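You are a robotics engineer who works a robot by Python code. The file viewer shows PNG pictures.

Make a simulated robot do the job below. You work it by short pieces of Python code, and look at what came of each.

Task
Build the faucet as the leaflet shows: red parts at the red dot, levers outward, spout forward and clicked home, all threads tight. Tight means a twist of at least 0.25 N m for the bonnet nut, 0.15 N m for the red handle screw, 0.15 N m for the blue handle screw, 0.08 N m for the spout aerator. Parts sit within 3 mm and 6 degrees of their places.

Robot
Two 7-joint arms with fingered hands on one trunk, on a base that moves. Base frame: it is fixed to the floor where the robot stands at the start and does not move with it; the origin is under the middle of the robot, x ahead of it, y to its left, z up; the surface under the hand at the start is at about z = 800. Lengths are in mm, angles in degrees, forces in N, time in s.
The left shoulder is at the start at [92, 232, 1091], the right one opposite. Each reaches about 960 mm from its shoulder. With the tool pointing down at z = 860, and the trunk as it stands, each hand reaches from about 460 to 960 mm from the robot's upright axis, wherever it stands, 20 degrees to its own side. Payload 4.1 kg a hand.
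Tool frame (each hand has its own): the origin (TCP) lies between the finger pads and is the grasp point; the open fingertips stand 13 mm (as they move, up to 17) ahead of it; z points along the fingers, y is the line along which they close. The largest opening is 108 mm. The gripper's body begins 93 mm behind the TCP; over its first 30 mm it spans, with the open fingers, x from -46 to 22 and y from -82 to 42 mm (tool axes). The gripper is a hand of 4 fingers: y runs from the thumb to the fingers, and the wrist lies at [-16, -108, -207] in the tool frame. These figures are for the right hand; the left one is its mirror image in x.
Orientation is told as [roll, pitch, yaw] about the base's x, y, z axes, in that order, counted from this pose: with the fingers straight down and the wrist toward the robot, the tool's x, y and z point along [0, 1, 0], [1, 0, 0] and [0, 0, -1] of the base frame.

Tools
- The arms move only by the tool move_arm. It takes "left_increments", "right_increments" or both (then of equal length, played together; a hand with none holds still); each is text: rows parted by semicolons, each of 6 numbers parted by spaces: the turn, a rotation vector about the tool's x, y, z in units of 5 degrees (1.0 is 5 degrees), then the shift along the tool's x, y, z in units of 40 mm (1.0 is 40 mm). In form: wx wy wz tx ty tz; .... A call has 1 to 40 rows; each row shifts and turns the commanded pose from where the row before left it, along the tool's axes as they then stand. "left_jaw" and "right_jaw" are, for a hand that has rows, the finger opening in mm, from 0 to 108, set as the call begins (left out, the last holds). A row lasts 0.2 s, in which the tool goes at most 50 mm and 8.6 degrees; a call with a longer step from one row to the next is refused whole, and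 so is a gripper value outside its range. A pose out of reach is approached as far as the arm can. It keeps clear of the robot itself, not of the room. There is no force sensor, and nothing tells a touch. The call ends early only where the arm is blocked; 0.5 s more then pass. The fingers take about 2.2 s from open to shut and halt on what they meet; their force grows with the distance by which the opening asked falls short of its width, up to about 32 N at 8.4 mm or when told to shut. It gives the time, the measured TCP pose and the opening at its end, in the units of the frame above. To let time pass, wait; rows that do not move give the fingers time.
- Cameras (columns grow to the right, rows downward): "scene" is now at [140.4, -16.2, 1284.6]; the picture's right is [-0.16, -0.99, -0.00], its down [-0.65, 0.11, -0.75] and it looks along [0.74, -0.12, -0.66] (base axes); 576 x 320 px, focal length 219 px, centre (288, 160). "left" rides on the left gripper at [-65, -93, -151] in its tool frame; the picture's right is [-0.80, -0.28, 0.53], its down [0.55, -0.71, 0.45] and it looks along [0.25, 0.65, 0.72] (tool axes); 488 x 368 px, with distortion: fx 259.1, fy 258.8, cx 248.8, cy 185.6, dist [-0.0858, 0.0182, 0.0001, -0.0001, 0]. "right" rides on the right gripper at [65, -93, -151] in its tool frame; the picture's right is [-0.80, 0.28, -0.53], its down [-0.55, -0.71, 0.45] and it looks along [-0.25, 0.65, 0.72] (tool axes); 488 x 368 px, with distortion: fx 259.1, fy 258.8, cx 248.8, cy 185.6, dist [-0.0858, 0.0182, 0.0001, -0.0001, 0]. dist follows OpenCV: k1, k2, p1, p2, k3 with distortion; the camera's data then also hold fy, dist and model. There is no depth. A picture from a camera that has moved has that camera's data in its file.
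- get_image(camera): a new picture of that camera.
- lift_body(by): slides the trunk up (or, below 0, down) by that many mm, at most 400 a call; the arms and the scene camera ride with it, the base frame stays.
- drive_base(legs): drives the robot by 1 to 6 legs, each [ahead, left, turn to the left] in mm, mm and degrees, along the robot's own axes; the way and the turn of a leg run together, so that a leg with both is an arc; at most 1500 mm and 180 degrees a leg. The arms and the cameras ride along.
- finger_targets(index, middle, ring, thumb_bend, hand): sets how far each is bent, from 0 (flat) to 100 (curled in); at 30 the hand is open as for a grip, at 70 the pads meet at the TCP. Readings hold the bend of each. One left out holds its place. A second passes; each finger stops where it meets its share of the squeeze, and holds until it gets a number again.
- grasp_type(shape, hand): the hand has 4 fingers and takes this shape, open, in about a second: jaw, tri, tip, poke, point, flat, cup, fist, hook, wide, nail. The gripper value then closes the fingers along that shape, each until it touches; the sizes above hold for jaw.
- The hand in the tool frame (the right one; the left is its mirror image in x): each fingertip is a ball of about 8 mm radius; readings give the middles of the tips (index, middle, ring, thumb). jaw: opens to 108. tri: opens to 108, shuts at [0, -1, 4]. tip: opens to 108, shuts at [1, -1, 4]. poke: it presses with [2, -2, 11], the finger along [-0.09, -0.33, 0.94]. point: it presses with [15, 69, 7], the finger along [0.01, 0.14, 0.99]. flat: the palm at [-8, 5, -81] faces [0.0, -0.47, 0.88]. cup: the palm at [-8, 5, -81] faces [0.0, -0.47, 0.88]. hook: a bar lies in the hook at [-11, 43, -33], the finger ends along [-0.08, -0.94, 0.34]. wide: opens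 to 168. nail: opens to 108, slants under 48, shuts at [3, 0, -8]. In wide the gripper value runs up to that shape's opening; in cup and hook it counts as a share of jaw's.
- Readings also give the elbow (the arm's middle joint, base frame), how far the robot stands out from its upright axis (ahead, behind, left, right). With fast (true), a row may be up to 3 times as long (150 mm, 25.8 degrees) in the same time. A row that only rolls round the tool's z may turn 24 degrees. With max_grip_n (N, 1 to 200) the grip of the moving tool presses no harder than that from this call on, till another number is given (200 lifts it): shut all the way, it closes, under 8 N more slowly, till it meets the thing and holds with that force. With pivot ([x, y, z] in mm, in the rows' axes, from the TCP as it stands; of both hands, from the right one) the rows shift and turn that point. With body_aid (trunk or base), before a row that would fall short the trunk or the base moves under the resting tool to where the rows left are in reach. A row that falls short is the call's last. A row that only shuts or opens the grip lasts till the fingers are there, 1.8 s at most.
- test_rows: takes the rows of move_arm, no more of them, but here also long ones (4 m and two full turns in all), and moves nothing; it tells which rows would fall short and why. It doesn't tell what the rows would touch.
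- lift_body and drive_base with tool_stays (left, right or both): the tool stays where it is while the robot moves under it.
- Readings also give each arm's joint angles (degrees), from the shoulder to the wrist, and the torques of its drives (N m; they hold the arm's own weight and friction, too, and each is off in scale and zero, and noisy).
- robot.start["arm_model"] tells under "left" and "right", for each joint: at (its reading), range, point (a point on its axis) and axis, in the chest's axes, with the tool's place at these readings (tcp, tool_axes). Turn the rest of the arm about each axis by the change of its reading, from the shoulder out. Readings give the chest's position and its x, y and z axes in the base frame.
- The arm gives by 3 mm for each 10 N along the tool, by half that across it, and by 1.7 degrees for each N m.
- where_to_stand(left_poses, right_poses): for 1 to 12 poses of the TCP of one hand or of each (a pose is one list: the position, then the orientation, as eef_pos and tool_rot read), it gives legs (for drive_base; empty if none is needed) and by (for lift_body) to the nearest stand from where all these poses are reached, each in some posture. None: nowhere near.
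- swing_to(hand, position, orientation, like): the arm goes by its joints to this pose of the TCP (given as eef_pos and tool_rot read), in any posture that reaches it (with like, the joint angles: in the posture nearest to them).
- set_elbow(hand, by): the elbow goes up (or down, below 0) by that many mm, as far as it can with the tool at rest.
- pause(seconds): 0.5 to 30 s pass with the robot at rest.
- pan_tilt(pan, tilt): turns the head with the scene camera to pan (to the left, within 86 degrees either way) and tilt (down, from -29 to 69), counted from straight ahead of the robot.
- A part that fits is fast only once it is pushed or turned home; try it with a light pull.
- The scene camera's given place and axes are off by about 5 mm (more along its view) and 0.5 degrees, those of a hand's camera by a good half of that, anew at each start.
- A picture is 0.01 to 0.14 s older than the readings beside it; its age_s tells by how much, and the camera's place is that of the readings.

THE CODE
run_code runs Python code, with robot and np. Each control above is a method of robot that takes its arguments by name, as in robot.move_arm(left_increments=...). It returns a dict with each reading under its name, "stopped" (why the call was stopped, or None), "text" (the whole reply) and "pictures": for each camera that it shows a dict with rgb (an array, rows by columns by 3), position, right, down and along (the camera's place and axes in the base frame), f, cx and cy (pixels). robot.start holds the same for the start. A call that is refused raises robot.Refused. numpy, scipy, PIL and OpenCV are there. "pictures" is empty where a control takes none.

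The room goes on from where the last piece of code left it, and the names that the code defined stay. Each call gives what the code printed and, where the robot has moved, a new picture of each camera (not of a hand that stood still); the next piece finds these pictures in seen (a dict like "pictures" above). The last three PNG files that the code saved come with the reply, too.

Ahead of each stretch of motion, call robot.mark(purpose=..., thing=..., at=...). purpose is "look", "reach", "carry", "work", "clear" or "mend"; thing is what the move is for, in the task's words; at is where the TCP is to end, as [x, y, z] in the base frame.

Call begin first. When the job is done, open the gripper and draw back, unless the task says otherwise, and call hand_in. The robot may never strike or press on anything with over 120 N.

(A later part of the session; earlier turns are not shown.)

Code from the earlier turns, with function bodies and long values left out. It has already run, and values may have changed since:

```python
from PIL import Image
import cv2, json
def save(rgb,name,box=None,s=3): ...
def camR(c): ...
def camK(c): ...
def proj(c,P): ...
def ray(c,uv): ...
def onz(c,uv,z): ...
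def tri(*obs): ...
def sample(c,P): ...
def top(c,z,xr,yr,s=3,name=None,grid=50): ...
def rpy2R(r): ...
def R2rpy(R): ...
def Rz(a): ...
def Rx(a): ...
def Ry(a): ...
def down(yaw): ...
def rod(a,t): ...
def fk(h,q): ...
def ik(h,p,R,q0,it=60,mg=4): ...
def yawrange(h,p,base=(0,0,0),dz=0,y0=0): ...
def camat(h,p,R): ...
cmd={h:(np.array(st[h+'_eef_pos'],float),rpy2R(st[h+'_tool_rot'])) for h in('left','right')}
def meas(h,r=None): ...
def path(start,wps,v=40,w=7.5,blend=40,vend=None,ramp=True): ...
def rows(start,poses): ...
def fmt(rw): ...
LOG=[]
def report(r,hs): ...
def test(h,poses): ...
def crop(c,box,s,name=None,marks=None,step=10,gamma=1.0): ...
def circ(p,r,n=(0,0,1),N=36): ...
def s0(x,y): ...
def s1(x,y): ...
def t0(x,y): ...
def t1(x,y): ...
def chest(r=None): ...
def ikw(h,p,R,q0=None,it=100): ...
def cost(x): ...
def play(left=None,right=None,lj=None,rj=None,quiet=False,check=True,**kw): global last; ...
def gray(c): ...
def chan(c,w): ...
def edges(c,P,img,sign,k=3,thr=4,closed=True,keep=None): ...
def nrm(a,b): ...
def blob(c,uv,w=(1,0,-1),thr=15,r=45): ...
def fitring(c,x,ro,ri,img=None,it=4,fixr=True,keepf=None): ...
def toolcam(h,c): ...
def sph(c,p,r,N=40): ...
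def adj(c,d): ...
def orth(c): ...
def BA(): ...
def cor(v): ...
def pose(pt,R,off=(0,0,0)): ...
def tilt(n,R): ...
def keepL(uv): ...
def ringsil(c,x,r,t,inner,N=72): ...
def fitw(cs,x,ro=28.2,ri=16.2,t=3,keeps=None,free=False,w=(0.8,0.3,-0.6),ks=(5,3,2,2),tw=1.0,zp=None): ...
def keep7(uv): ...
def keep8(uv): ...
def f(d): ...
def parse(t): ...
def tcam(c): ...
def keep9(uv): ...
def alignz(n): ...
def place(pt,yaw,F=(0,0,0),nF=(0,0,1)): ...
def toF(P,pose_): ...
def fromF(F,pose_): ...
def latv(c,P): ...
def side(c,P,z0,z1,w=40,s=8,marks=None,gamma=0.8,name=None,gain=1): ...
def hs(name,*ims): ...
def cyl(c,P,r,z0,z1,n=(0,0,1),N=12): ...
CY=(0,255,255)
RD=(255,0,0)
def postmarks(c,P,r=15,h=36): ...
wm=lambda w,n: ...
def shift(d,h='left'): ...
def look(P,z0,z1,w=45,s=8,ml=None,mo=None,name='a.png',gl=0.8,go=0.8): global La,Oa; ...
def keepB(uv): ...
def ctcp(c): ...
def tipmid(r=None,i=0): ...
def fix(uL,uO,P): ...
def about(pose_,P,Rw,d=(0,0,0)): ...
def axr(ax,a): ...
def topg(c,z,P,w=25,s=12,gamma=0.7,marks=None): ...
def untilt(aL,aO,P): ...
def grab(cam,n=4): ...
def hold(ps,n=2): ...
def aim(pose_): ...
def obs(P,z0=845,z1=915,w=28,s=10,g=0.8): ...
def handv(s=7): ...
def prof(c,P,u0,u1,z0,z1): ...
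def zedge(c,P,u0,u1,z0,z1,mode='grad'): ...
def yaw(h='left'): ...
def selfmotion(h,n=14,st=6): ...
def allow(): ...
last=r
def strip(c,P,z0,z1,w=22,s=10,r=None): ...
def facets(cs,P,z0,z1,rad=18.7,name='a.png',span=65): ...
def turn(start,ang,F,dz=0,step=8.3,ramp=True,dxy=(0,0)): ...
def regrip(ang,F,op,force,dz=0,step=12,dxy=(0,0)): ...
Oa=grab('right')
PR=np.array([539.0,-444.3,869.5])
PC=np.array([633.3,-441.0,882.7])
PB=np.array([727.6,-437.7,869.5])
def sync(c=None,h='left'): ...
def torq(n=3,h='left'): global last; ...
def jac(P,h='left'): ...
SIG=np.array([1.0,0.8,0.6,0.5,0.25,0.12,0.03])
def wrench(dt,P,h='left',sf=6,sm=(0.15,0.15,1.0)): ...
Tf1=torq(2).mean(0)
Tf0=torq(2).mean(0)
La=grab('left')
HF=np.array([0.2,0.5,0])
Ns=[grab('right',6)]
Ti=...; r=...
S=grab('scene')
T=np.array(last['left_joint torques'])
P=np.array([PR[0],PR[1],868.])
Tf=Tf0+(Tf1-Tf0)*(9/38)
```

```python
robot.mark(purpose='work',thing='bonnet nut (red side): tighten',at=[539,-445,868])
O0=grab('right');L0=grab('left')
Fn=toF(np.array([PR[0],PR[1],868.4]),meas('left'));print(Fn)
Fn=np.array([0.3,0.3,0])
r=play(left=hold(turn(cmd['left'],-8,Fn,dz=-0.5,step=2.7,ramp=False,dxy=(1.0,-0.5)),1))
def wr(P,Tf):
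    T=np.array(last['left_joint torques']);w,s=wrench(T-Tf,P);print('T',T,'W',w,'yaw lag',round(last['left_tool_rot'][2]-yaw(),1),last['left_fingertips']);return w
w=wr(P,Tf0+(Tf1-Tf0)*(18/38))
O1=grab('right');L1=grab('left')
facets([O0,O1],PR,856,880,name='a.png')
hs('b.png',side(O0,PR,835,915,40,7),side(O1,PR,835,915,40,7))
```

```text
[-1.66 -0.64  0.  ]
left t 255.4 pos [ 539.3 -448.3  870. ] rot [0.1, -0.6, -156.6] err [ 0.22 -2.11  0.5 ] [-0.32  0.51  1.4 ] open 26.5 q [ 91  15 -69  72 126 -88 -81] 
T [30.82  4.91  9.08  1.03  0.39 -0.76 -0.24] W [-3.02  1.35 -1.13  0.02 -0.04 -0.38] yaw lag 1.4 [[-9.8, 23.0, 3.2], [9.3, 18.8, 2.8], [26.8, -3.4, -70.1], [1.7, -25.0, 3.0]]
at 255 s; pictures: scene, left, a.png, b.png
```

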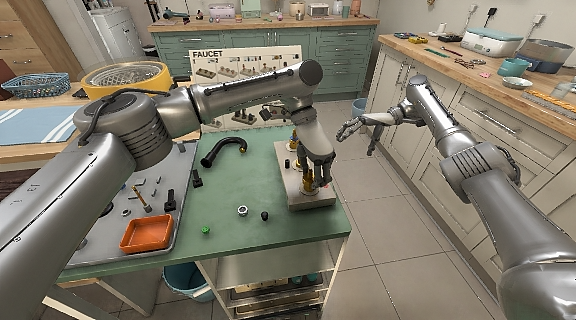

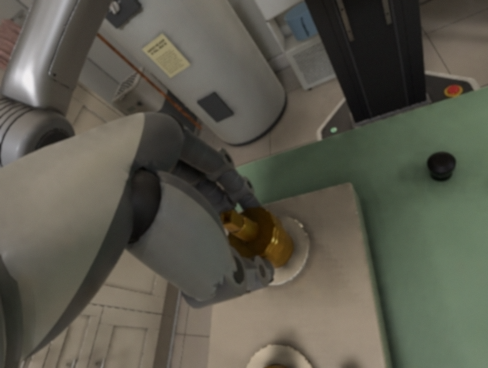

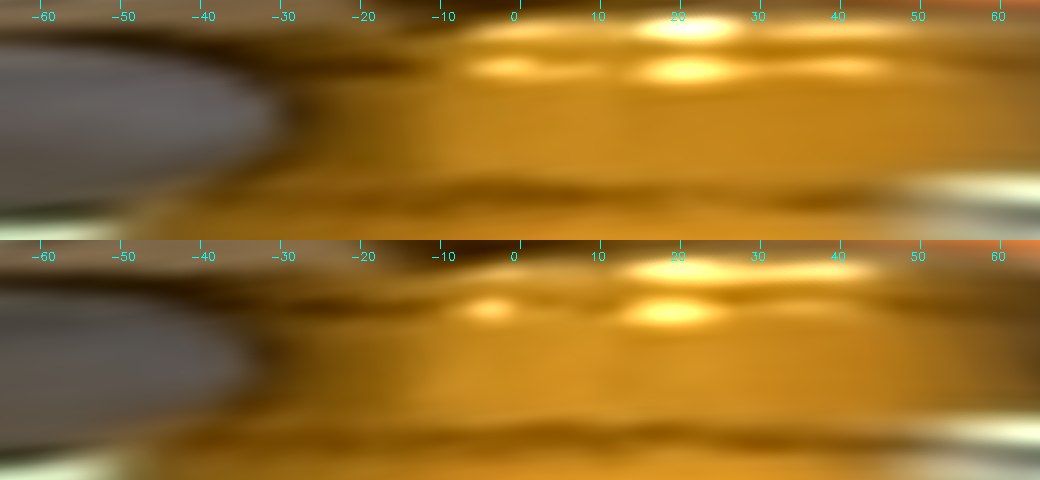

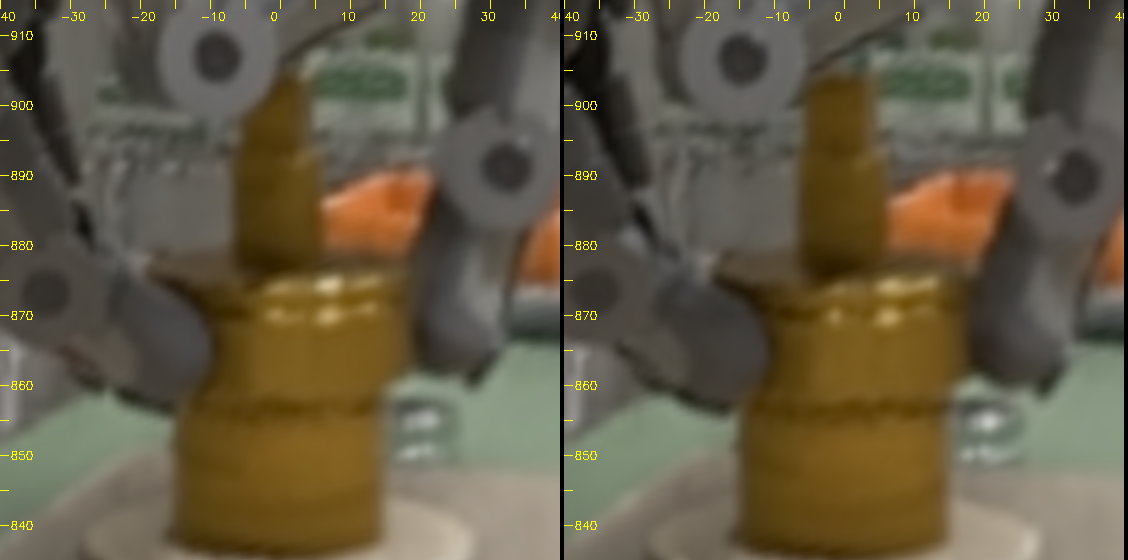

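```python
r=play(left=hold(turn(cmd['left'],-7,Fn,dz=0,step=2.7,ramp=False,dxy=(0.5,-0.2)),1))
w=wr(P,Tf0+(Tf1-Tf0)*(25/38))
O2=grab('right');L2=grab('left')
facets([O0,O1,O2],PR,856,880,name='a.png')
hs('b.png',side(O1,PR,835,915,40,7),side(O2,PR,835,915,40,7))
```

```text
left t 256.7 pos [ 538.8 -449.5  870.2] rot [0.2, -0.2, -165.0] err [-0.82 -3.09  0.7 ] [-0.24  0.14  0.  ] open 25.7 q [ 92  13 -69  69 127 -93 -89] 
T [29.7   8.06  7.27 -0.81 -0.24 -1.96  0.23] W [-1.51  7.44 -1.58  0.02  0.02 -0.03] yaw lag 0.0 [[-10.0, 23.1, 4.2], [11.1, 16.3, 3.4], [26.8, -3.4, -70.1], [2.4, -24.2, 3.4]]
at 257 s; pictures: scene, left, a.png, b.png
```

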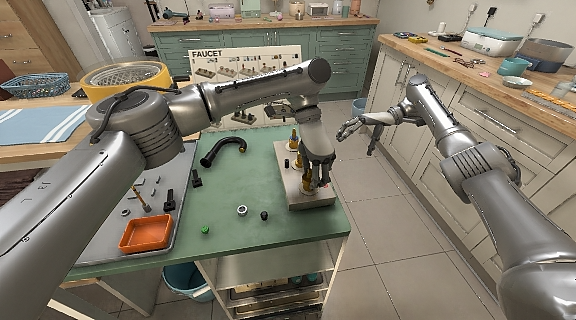

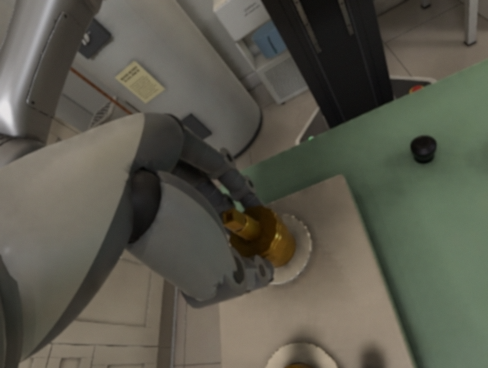

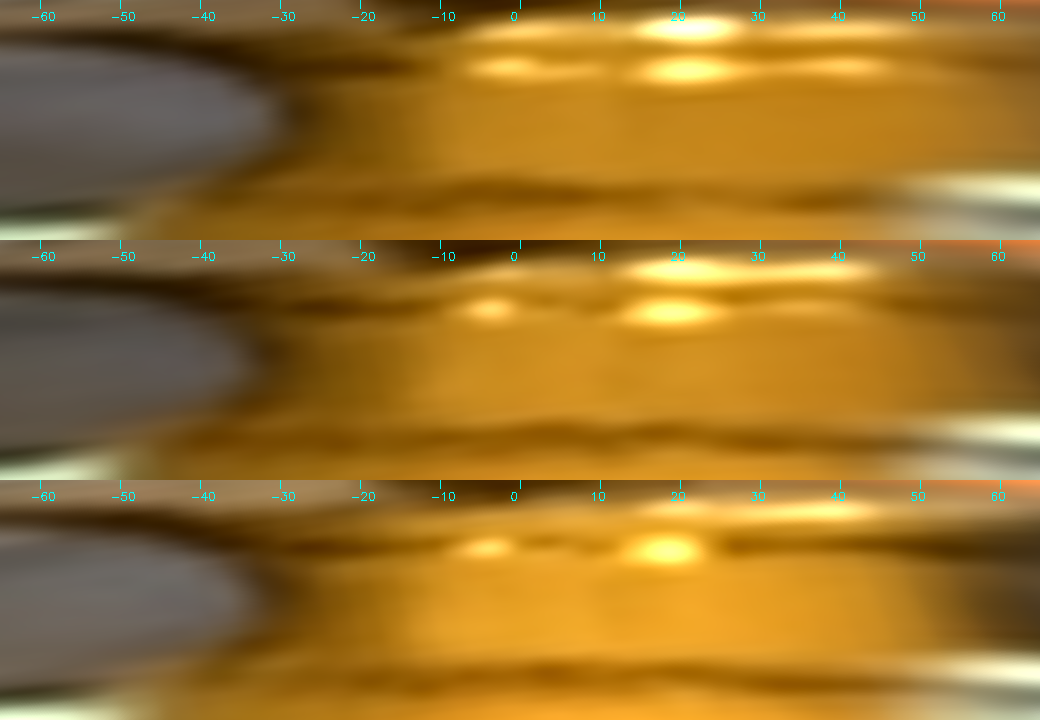

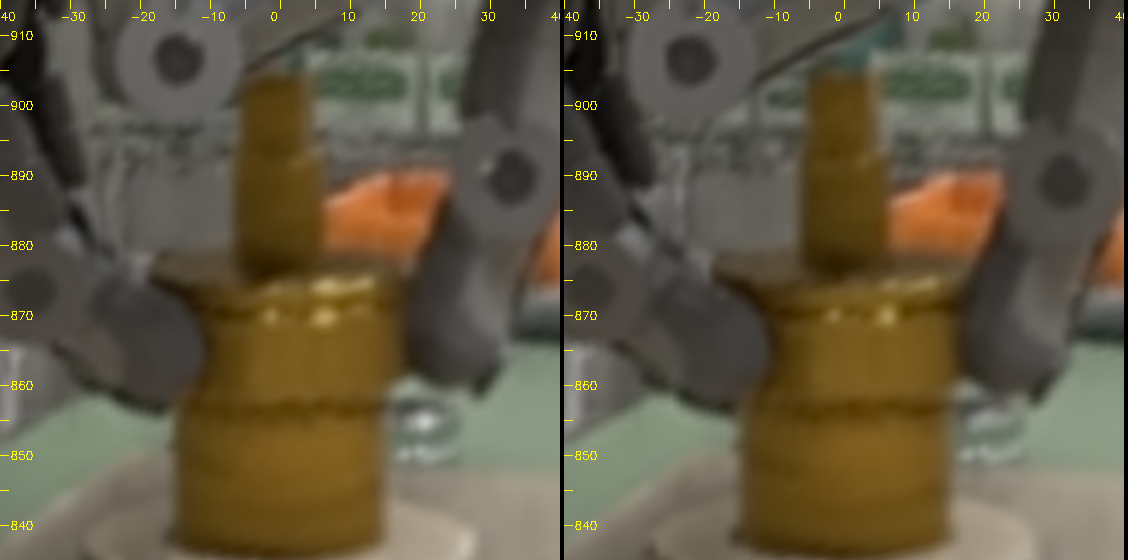

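```python
N2=np.array([575,213.5,822.5])
robot.mark(purpose='clear',thing='bonnet nut (red side)',at=[539,-445,940])
wps=[(np.array([539.5,-446,945.]),down(-163)),(np.array([575,-250,965.]),down(-80)),(np.array([575,60,960.]),down(-20)),(np.array([N2[0],N2[1],915.]),down(-10)),(np.array([N2[0],N2[1],856.]),down(-10))]
ps=path(cmd['left'],wps,v=45,w=8.2,blend=35)
print(len(ps));test('left',ps[:40])
r=play(left=[cmd['left']],lj=50)
robot.mark(purpose='reach',thing='second bonnet nut',at=[575,213.5,819])
r=play(left=ps)
print(r['left_elbow'])
La=grab('left')
hs('a.png',topg(La,822.5,N2,40,8,marks=[(circ(N2,19),CY),(circ(N2,7),CY)]),crop(La,(180,160,380,340),3.5,gamma=0.8))
```

```text
26
every row is in reach
left fingertips at the last pose, as now bent (base frame): [[594.0, 199.0, 850.0], [591.0, 221.0, 851.0], [574.0, 241.0, 925.0], [550.0, 219.0, 851.0]]
left t 258.1 pos [ 539.  -446.2  868.5] rot [0.1, -0.1, -165.1] err [-0.62  0.21 -1.  ] [-0.12  0.07 -0.1 ] open 51.1 q [ 92  13 -69  69 126 -93 -89] 
left t 264.4 pos [575.7 214.4 854.2] rot [-0.1, 0.2, -10.0] err [ 0.7  0.9 -1.8] [-0.06  0.21  0.  ] open 51.1 q [  82  103 -102  116   78  -30   29] 
[149.0, 297.9, 1182.6]
at 264 s; pictures: scene, left, a.png
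```

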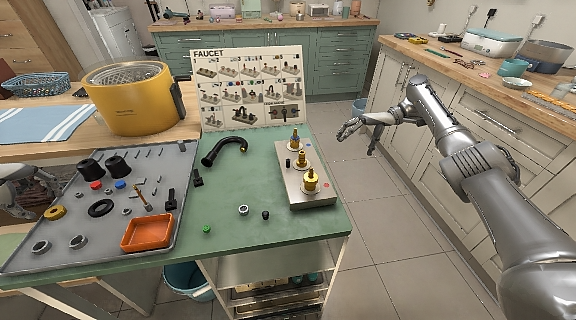

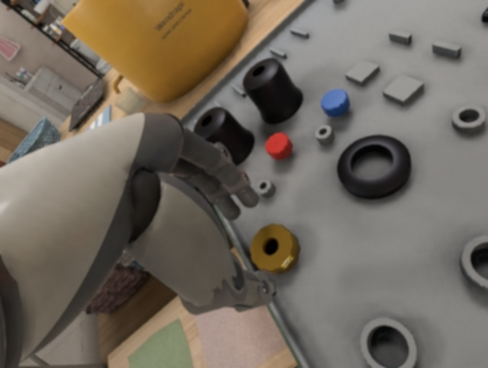

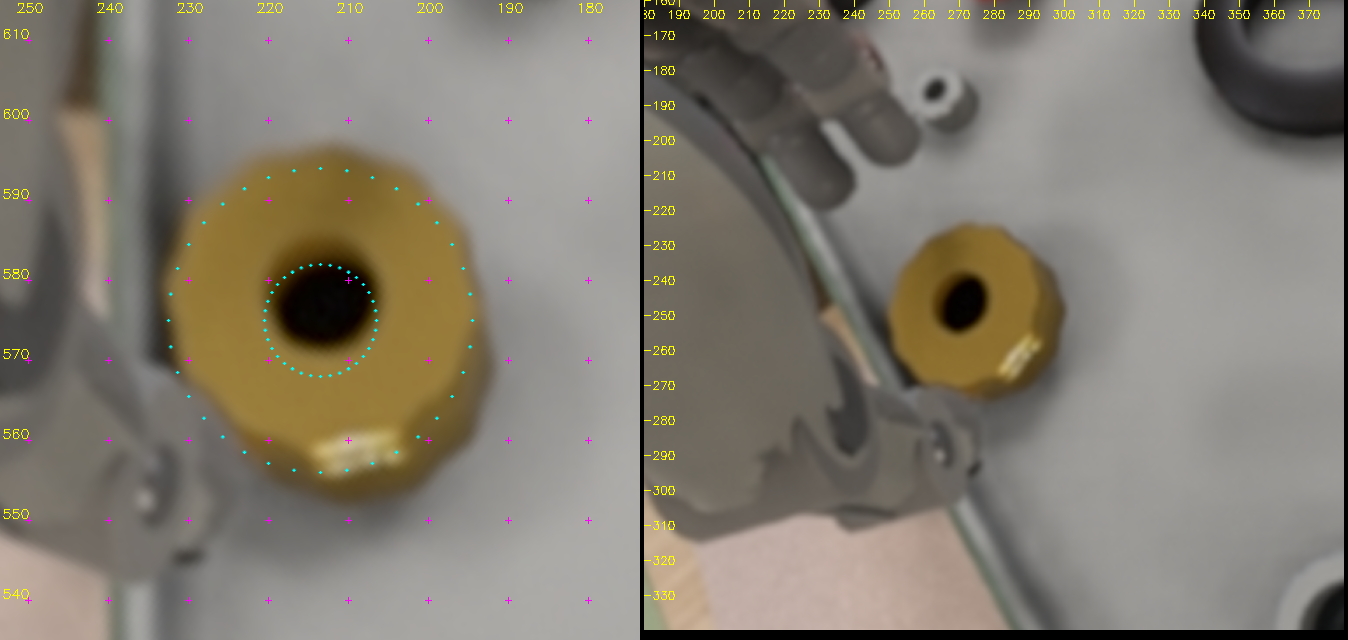

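```python
N2=np.array([578.2,213.2,822.5])
pc=ctcp(La);print(pc[0],toF(N2,pc))
OFF=np.array([0.3,0.5,-1.2])
tgt=aim(place([N2[0],N2[1],819],-10,F=(0.8,0.3,0)))
r=play(left=hold(path(cmd['left'],[(tgt[0]+[0,0,12],tgt[1]),tgt],v=14,blend=6),1))
r=play(left=[cmd['left']],lj=0,max_grip_n=14);print(r['left_fingertips'])
La=grab('left');Ft=tcam(La)
hs('a.png',topg(Ft,3.5,(0,0),35,9,marks=[(circ([0.8,0.3,3.5],19),CY),(circ([0.8,0.3,3.5],7),CY)]),crop(La,(180,160,380,340),3.5,gamma=0.8))
```

```text
[574.97 213.91 853.75] [  3.41  -0.17 -31.24]
left t 265.7 pos [575.3 210.7 820.5] rot [-0.2, 0.2, -10.0] err [-1.76 -1.84  0.3 ] [-0.16  0.23  0.  ] open 51.1 q [  80  101 -106  115   70  -24   36] 
left t 267.4 pos [575.3 210.8 820.5] rot [-0.2, 0.2, -10.0] err [-1.76 -1.74  0.3 ] [-0.16  0.23  0.  ] open 29.7 q [  80  101 -106  115   70  -24   36] 
[[-10.1, 21.5, 3.9], [9.6, 23.3, 5.1], [26.4, -7.1, -66.3], [2.1, -26.1, 2.5]]
at 267 s; pictures: scene, left, a.png
```

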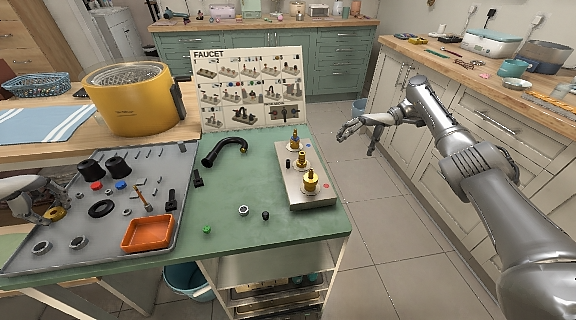

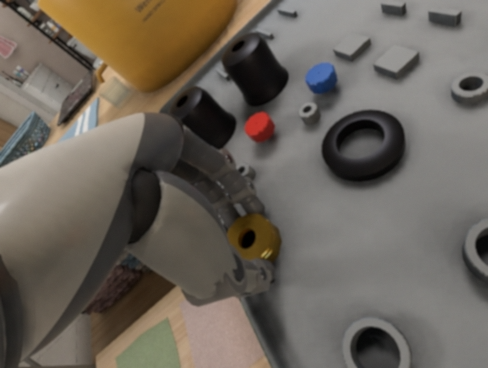

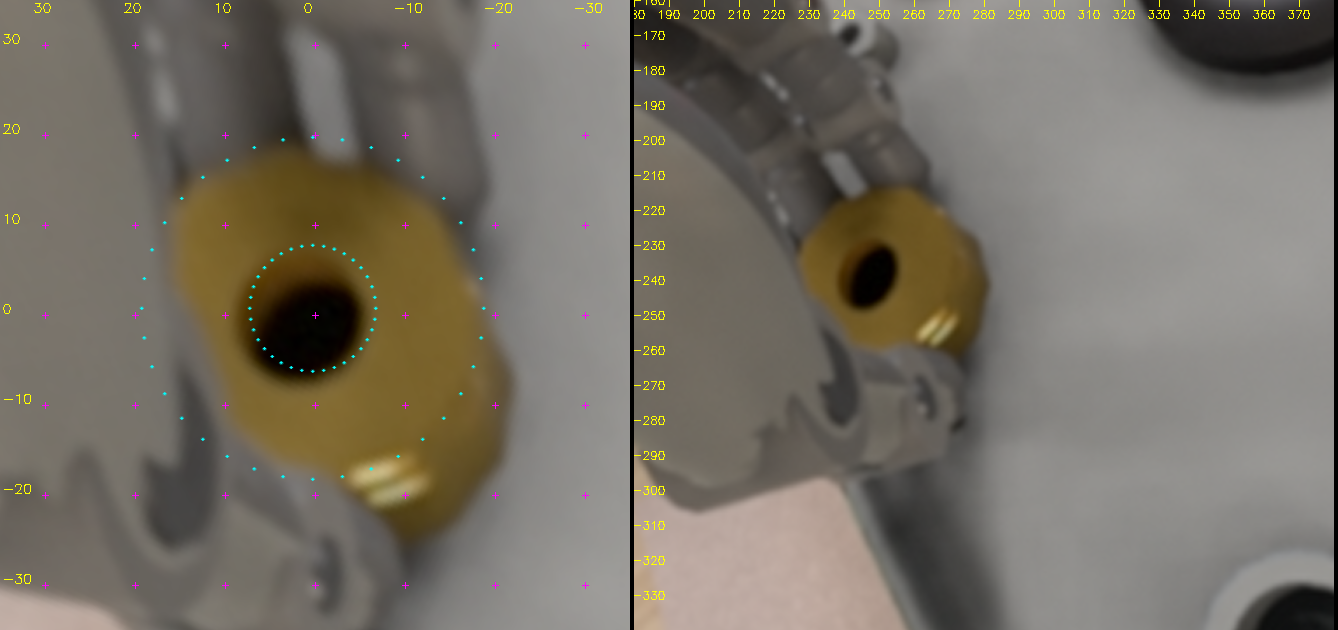

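```python
Fn=np.array([0.2,1.8,2.2])
robot.mark(purpose='carry',thing='second bonnet nut',at=[728,-438,878])
tgt=aim(place([PB[0],PB[1],928],-40,F=Fn))
wps=[(cmd['left'][0]+[0,0,115],down(-12)),(np.array([680,-200,965.]),down(-30)),(tgt[0]+[0,0,32],tgt[1]),tgt]
ps=path(cmd['left'],wps,v=42,w=8,blend=45)
r=play(left=hold(ps,1));print(r['left_elbow'],allow())
look(PB,835,940,40,6,ml=lambda c:[(circ([PB[0],PB[1],904],4.5),CY),(circ([PB[0],PB[1],872.5],15),CY)])
hs('b.png',crop(La,(0,0,488,368),2.5,step=0))
Ft=tcam(La)
hs('c.png',topg(Ft,2.2,(0,0),35,9,marks=[(circ(Fn,19),CY),(circ(Fn,7),CY)]))
```

```text
left t 273.3 pos [ 724.3 -439.8  928.9] rot [-0.1, 0.0, -39.9] err [-1.69 -0.35  1.9 ] [-0.08  0.06  0.1 ] open 30.2 q [102  27 -91  83  80 -47  47] 
[466.0, -62.1, 1180.2] ["left joints allow a turn about the tool's z of: [60.0, -100.0]"]
lat L [-0.07 -1.  ] lat O [ 0.97 -0.23]
at 273 s; pictures: scene, left, a.png, b.png, c.png
```

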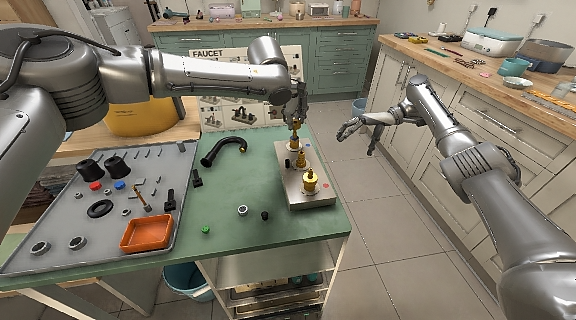

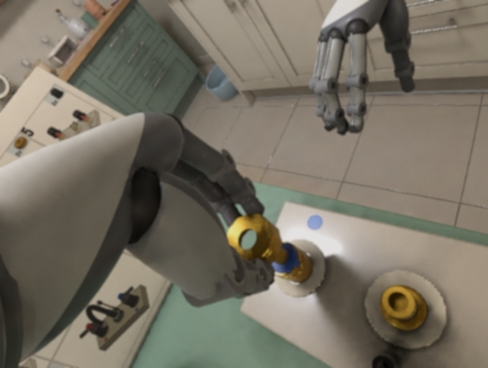

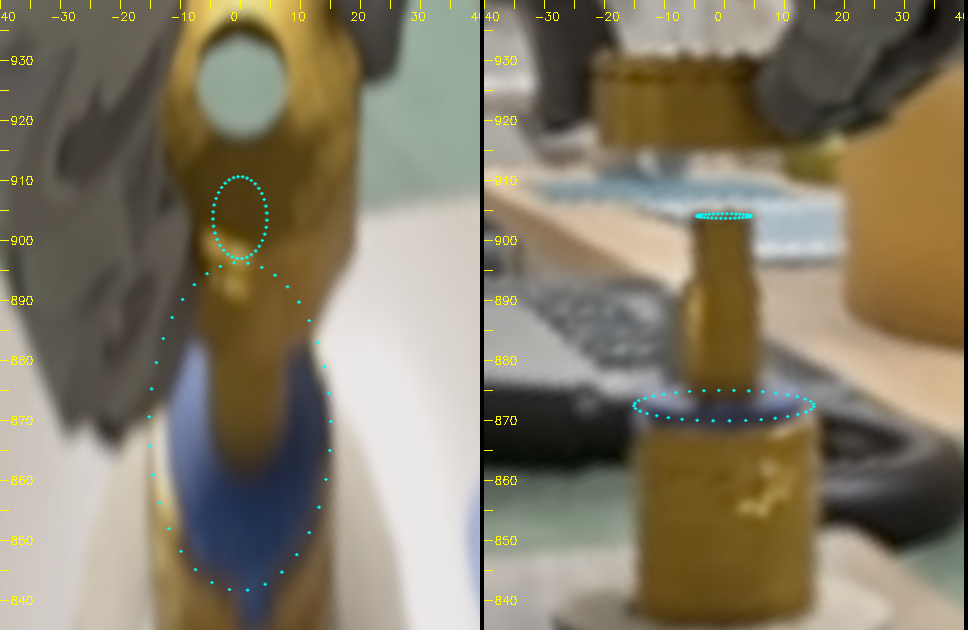

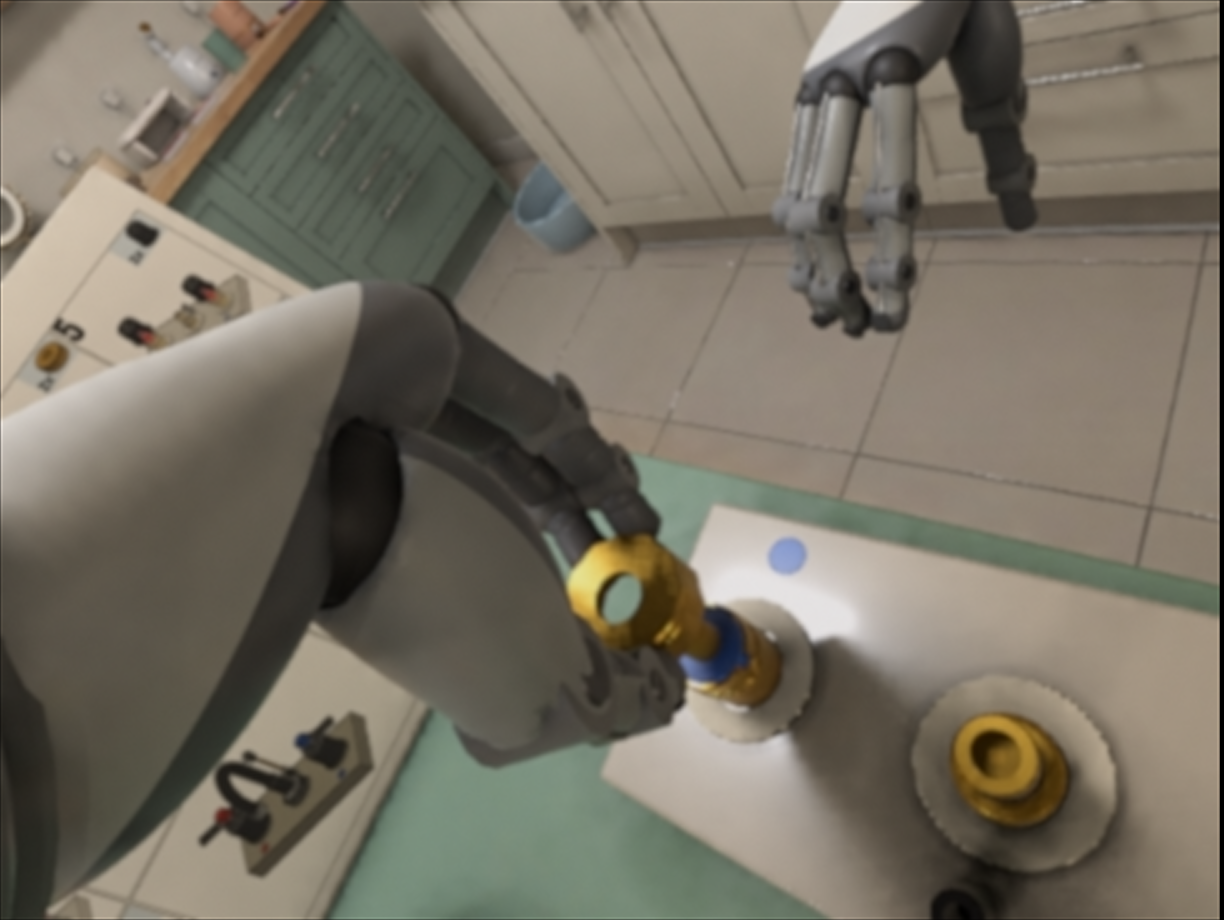

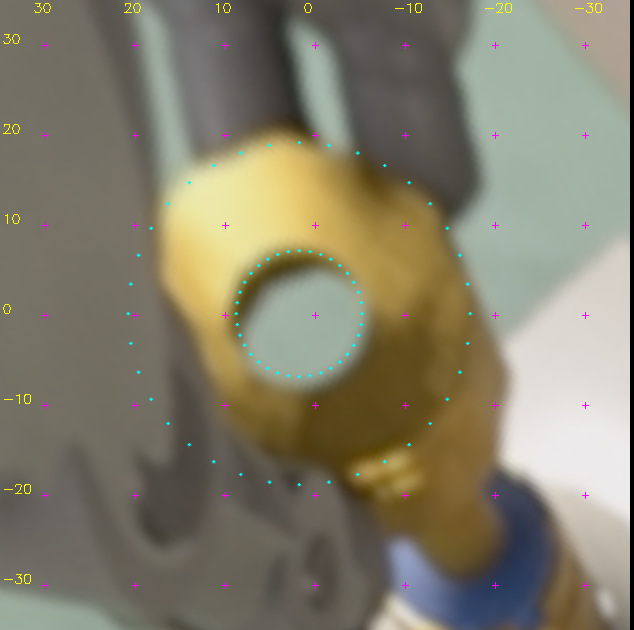

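```python
hs('a.png',side(La,PB,820,945,28,8,None,0.8),side(Oa,PB,835,940,28,9.5,None,0.8))
def uprof(c,P,z0,z1,w=30):
    e,d=latv(c,P);us=np.arange(-w,w,0.1);zs=np.linspace(z0,z1,8)
    U,Z=np.meshgrid(us,zs);W=np.array([P[0],P[1],0])+U[...,None]*e+Z[...,None]*np.array([0,0,1.])
    uv=proj(c,W).astype(np.float32)-0.5
    return us,cv2.remap(np.asarray(c['rgb'],np.float32),uv[...,0],uv[...,1],cv2.INTER_CUBIC).mean(0)
def uedge(c,P,z0,z1,u0,u1,k=8):
    us,f=uprof(c,P,z0,z1,max(abs(u0),abs(u1))+3);g=np.linalg.norm(f[2*k:]-f[:-2*k],axis=1);u=us[k:-k];m=(u>=u0)&(u<=u1)
    return round(float(u[m][g[m].argmax()]),1)
def upair(c,P,z0,z1,r,u=0,tol=3):
    a=uedge(c,P,z0,z1,u-r-tol,u-r+tol);b=uedge(c,P,z0,z1,u+r-tol,u+r+tol);return a,b,round((a+b)/2,2)
print('O stem sq',upair(Oa,PB,897,902,5),'round',upair(Oa,PB,880,888,6),'post',upair(Oa,PB,840,850,15),'nut',upair(Oa,PB,916,918,19,-2.5))
print('L stem',upair(La,PB,868,874,6,1,2),'flange',upair(La,PB,868,874,14,1,2),'hole',upair(La,PB,926,929,7,0,2))
```

```text
O stem sq (-5.5, 5.0, -0.25) round (-3.8, 6.1, 1.15) post (-14.7, 15.4, 0.35) nut (-21.1, 17.1, -2.0)
L stem (-5.6, 7.8, 1.1) flange (-14.4, 15.2, 0.4) hole (-6.5, 7.0, 0.25)
at 273 s; pictures: a.png
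```

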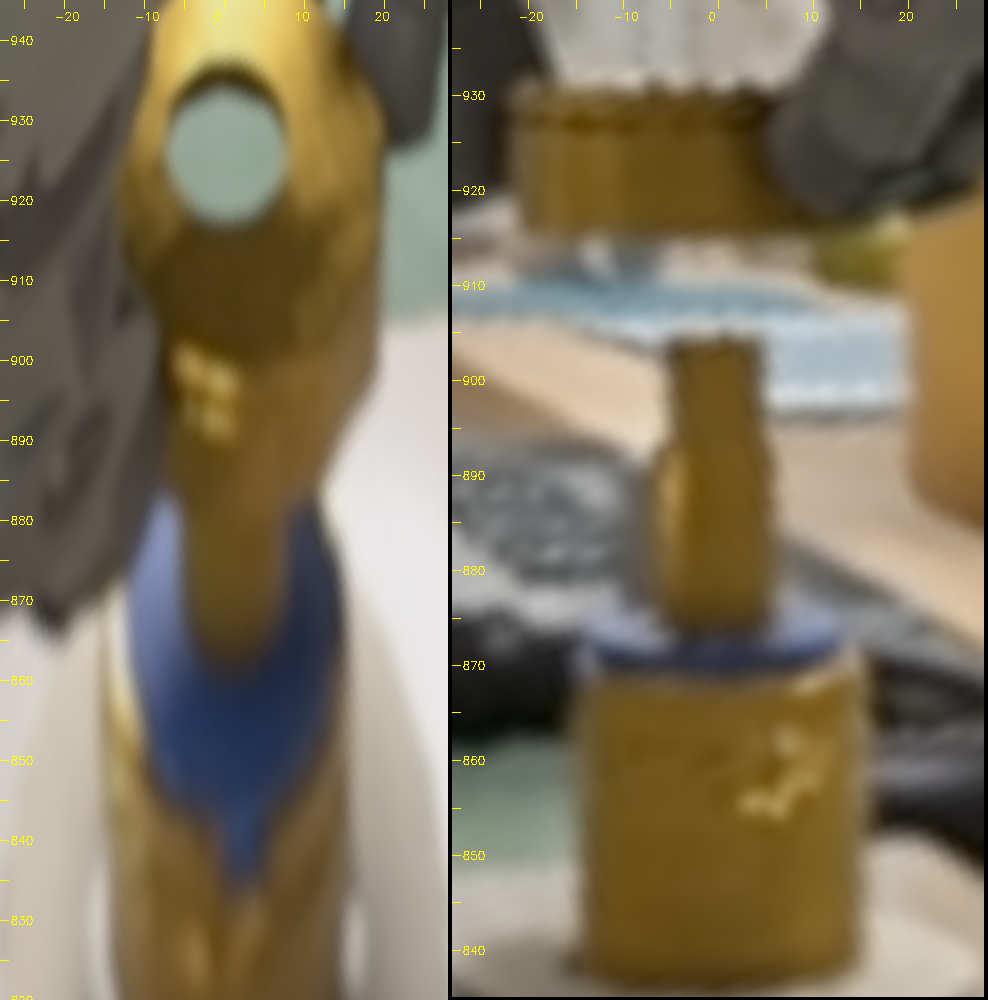

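```python
d=fix(-0.85,-2.2,PB);print(d)
r=play(left=hold(path(cmd['left'],[shift(d*0.7+[0,0,-19])],v=7),1))
look(PB,850,930,28,9.5)
print('O stem',upair(Oa,PB,878,884,6,0,1.5),'post',upair(Oa,PB,840,850,15),'nut',upair(Oa,PB,896,899,19,0))
print('L stem',upair(La,PB,868,872,6,1,2),'hole',upair(La,PB,906,909,7,1,2))
```

```text
[ 2.02 -1.    0.  ]
left t 275.0 pos [ 726.9 -440.8  908.8] rot [-0.1, 0.0, -39.9] err [-0.51 -0.65  0.8 ] [-0.08  0.06  0.1 ] open 29.7 q [102  26 -93  82  79 -45  48] 
lat L [-0.07 -1.  ] lat O [ 0.97 -0.23]
O stem (-4.5, 6.1, 0.8) post (-14.7, 15.4, 0.35) nut (-19.9, 17.7, -1.1)
L stem (-6.9, 6.9, 0.0) hole (-4.0, 7.4, 1.7)
at 275 s; pictures: scene, left, a.png
```

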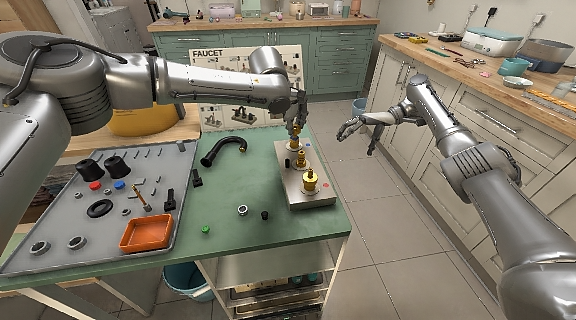

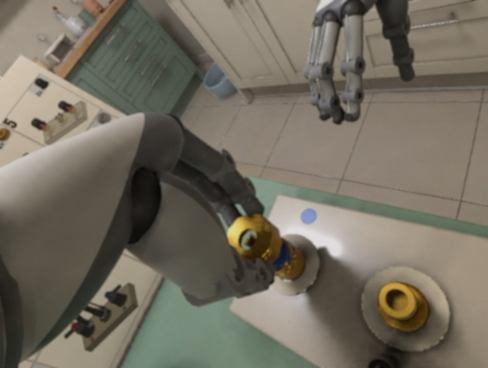

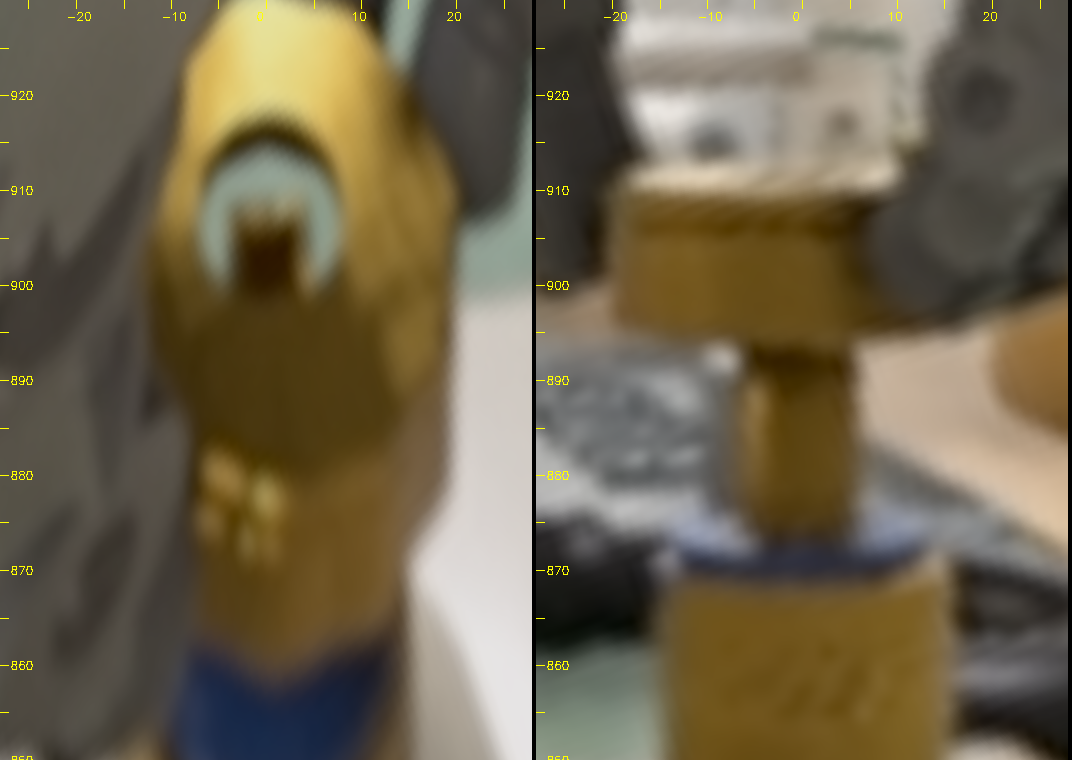

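```python
d=fix(0,-0.8,PB);print(d)
r=play(left=hold(path(cmd['left'],[shift(d+[0,0,-2]),shift(d+[0,0,-23])],v=6,blend=1),1))
look(PB,835,915,28,9.5)
print('O stem',upair(Oa,PB,897,902,5,0,1.5),'post',upair(Oa,PB,840,850,15),'nut',upair(Oa,PB,874,878,19,0))
print(r['left_joint torques'],r['left_fingertips'])
```

```text
[ 0.81 -0.06  0.  ]
left t 276.9 pos [ 725.7 -439.7  885.4] rot [-0.1, 0.0, -39.9] err [-2.51  0.51  0.4 ] [-0.08  0.06  0.1 ] open 30.0 q [100  25 -94  83  76 -44  49] 
lat L [-0.06 -1.  ] lat O [ 0.97 -0.23]
O stem (-5.4, 4.9, -0.25) post (-14.7, 15.4, 0.35) nut (-19.5, 19.9, 0.2)
[33.64, 7.26, 10.14, -4.16, -1.44, 0.53, -0.12] [[-9.4, 23.4, 5.1], [10.4, 23.2, 4.0], [27.7, -5.8, -70.8], [2.1, -26.1, 2.5]]
at 277 s; pictures: scene, left, a.png
```

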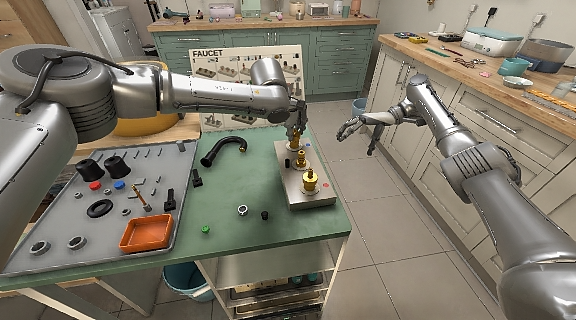

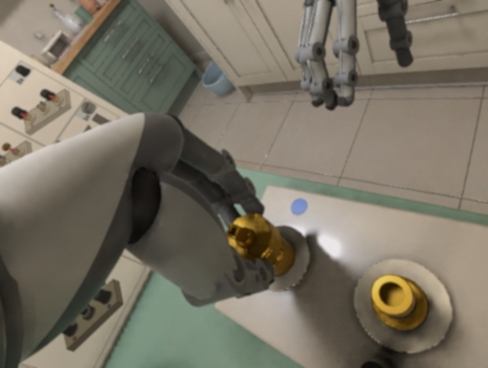

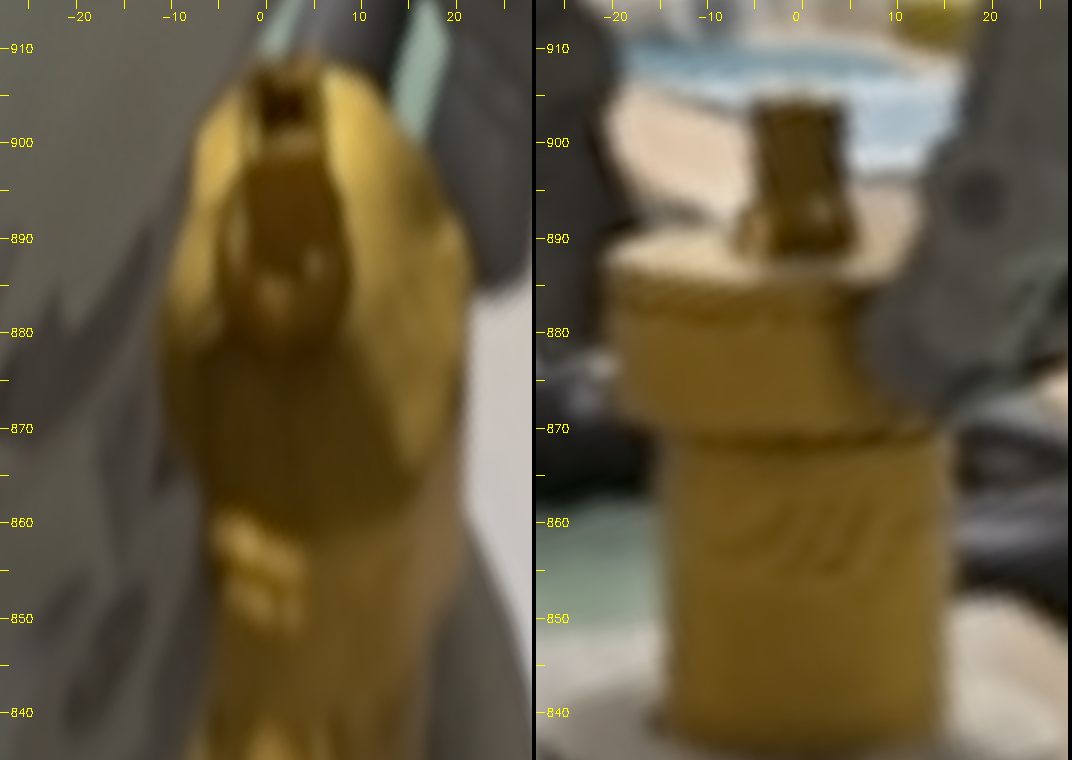

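```python
d=fix(0,-0.7,PB)
TB0=np.array(last['left_joint torques'])
r=play(left=hold(path(cmd['left'],[shift(d+[0,0,-1]),shift(d+[0,0,-8])],v=3,blend=0.5),1))
look(PB,835,915,28,9.5)
print('O stem',upair(Oa,PB,897,902,5,0,1.5),'post',upair(Oa,PB,840,850,15),'nut',upair(Oa,PB,868,872,19,0))
w=wr(np.array([PB[0],PB[1],878]),TB0)
Ft=tcam(La);hs('b.png',topg(Ft,2.4,(0,0),35,9,marks=[(circ(Fn,19),CY),(circ(Fn,7),CY),(circ(Fn+[0,0,23.5],2.5),RD)]))
```

```text
left t 278.6 pos [ 728.  -440.   879.7] rot [-0.2, -0.1, -39.9] err [-0.92  0.25  2.7 ] [-0.22  0.05  0.1 ] open 30.1 q [ 99  25 -94  82  75 -43  49] 
lat L [-0.06 -1.  ] lat O [ 0.97 -0.23]
O stem (-4.7, 5.6, 0.45) post (-14.3, 15.8, 0.75) nut (-19.3, 21.9, 1.3)
T [31.69  8.13  8.81 -5.77 -1.41 -0.17 -0.21] W [ 2.63  1.69 -2.5   0.03  0.02  0.06] yaw lag 0.1 [[-9.4, 21.2, 5.2], [9.9, 21.8, 3.8], [27.7, -5.8, -70.8], [2.1, -26.1, 2.5]]
at 279 s; pictures: scene, left, a.png, b.png
```

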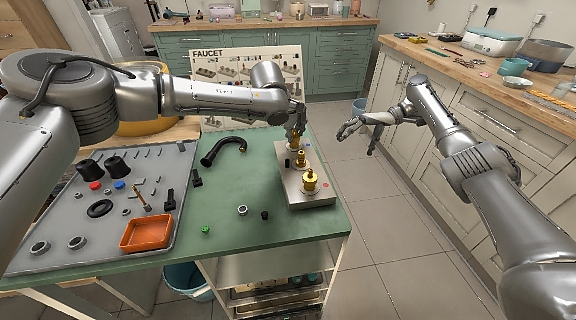

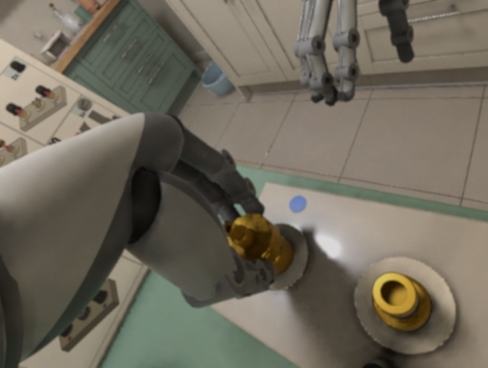

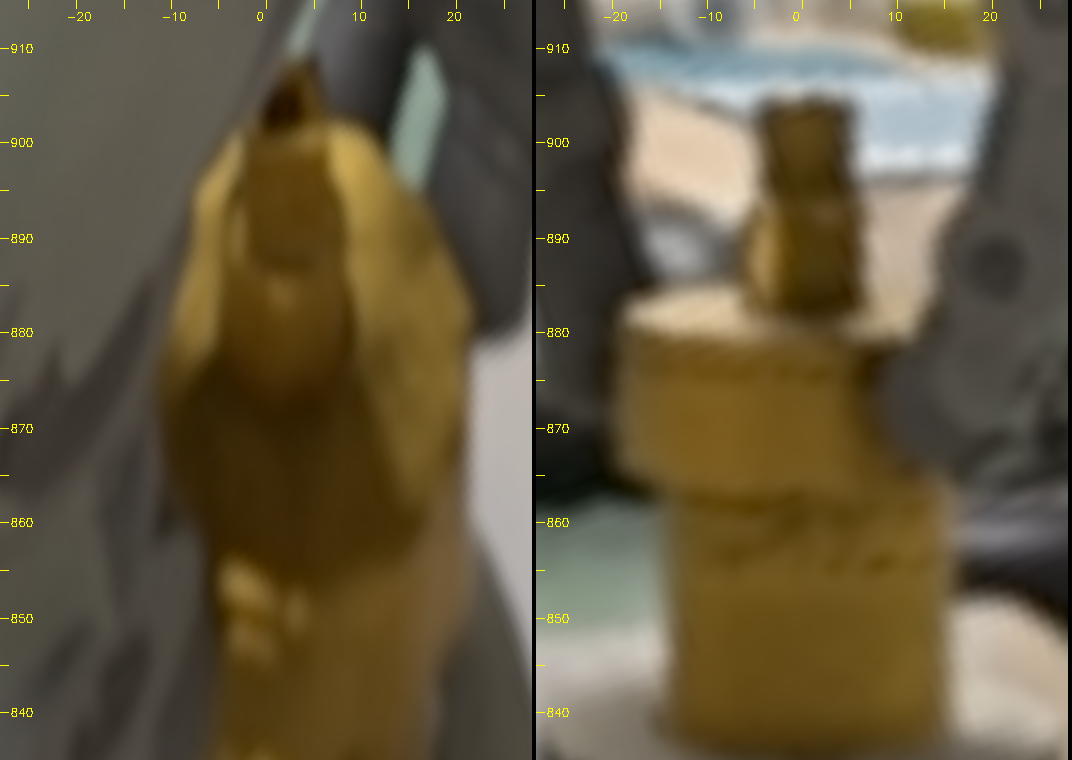

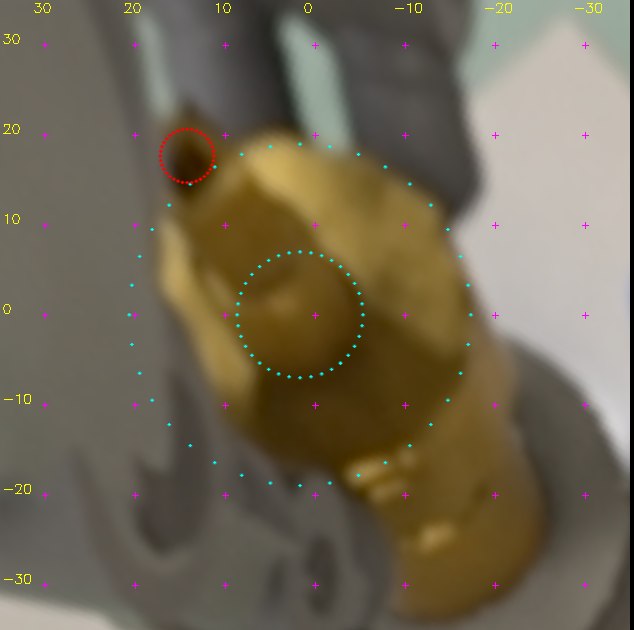

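```python
robot.mark(purpose='work',thing='bonnet nut (blue side): screw down',at=[728,-440,872])
ps=turn(cmd['left'],85,Fn,dz=0,dxy=(-0.4,-0.3))
ps+=turn(ps[-1],-140,Fn,dz=-1.2)
r=play(left=hold(ps,1));print(r['left_elbow'],allow(),r['left_joint torques'],r['left_fingertips'])
look(PB,835,915,28,9.5)
print('O stem',upair(Oa,PB,897,902,5,0,1.5),'post',upair(Oa,PB,840,850,15))
def stemv(c,zt=904,F=(0,0),w=30,s=9):
    zF=zt-meas('left')[0][2];zF=(zF+zt-ctcp(c)[0][2])/2
    return topg(tcam(c),zF,(0,0),w,s,marks=[(circ([F[0],F[1],zF],2.5),RD),(circ([F[0],F[1],zF-11],6),CY)])
hs('b.png',stemv(La,F=Fn))
```

```text
left t 285.3 pos [ 722.  -443.1  878.8] rot [-0.5, -0.1, -95.0] err [-6.06 -4.16  3.  ] [-0.06  0.51 -0.  ] open 2.2 q [ 91  14 -67  49 113 -67 -47] 
[472.1, -124.3, 1093.9] ["left joints allow a turn about the tool's z of: [10.0, -150.0]"] [30.62, 9.92, 4.84, -4.14, -2.58, -0.46, -0.28] [[-10.0, 9.9, 5.6], [10.0, 3.0, 1.7], [27.7, -5.8, -70.8], [-4.0, 4.0, -2.6]]
lat L [-0.84 -0.55] lat O [ 0.97 -0.23]
O stem (-3.9, 3.6, -0.15) post (-13.3, 15.5, 1.1)
at 285 s; pictures: scene, left, a.png, b.png
```

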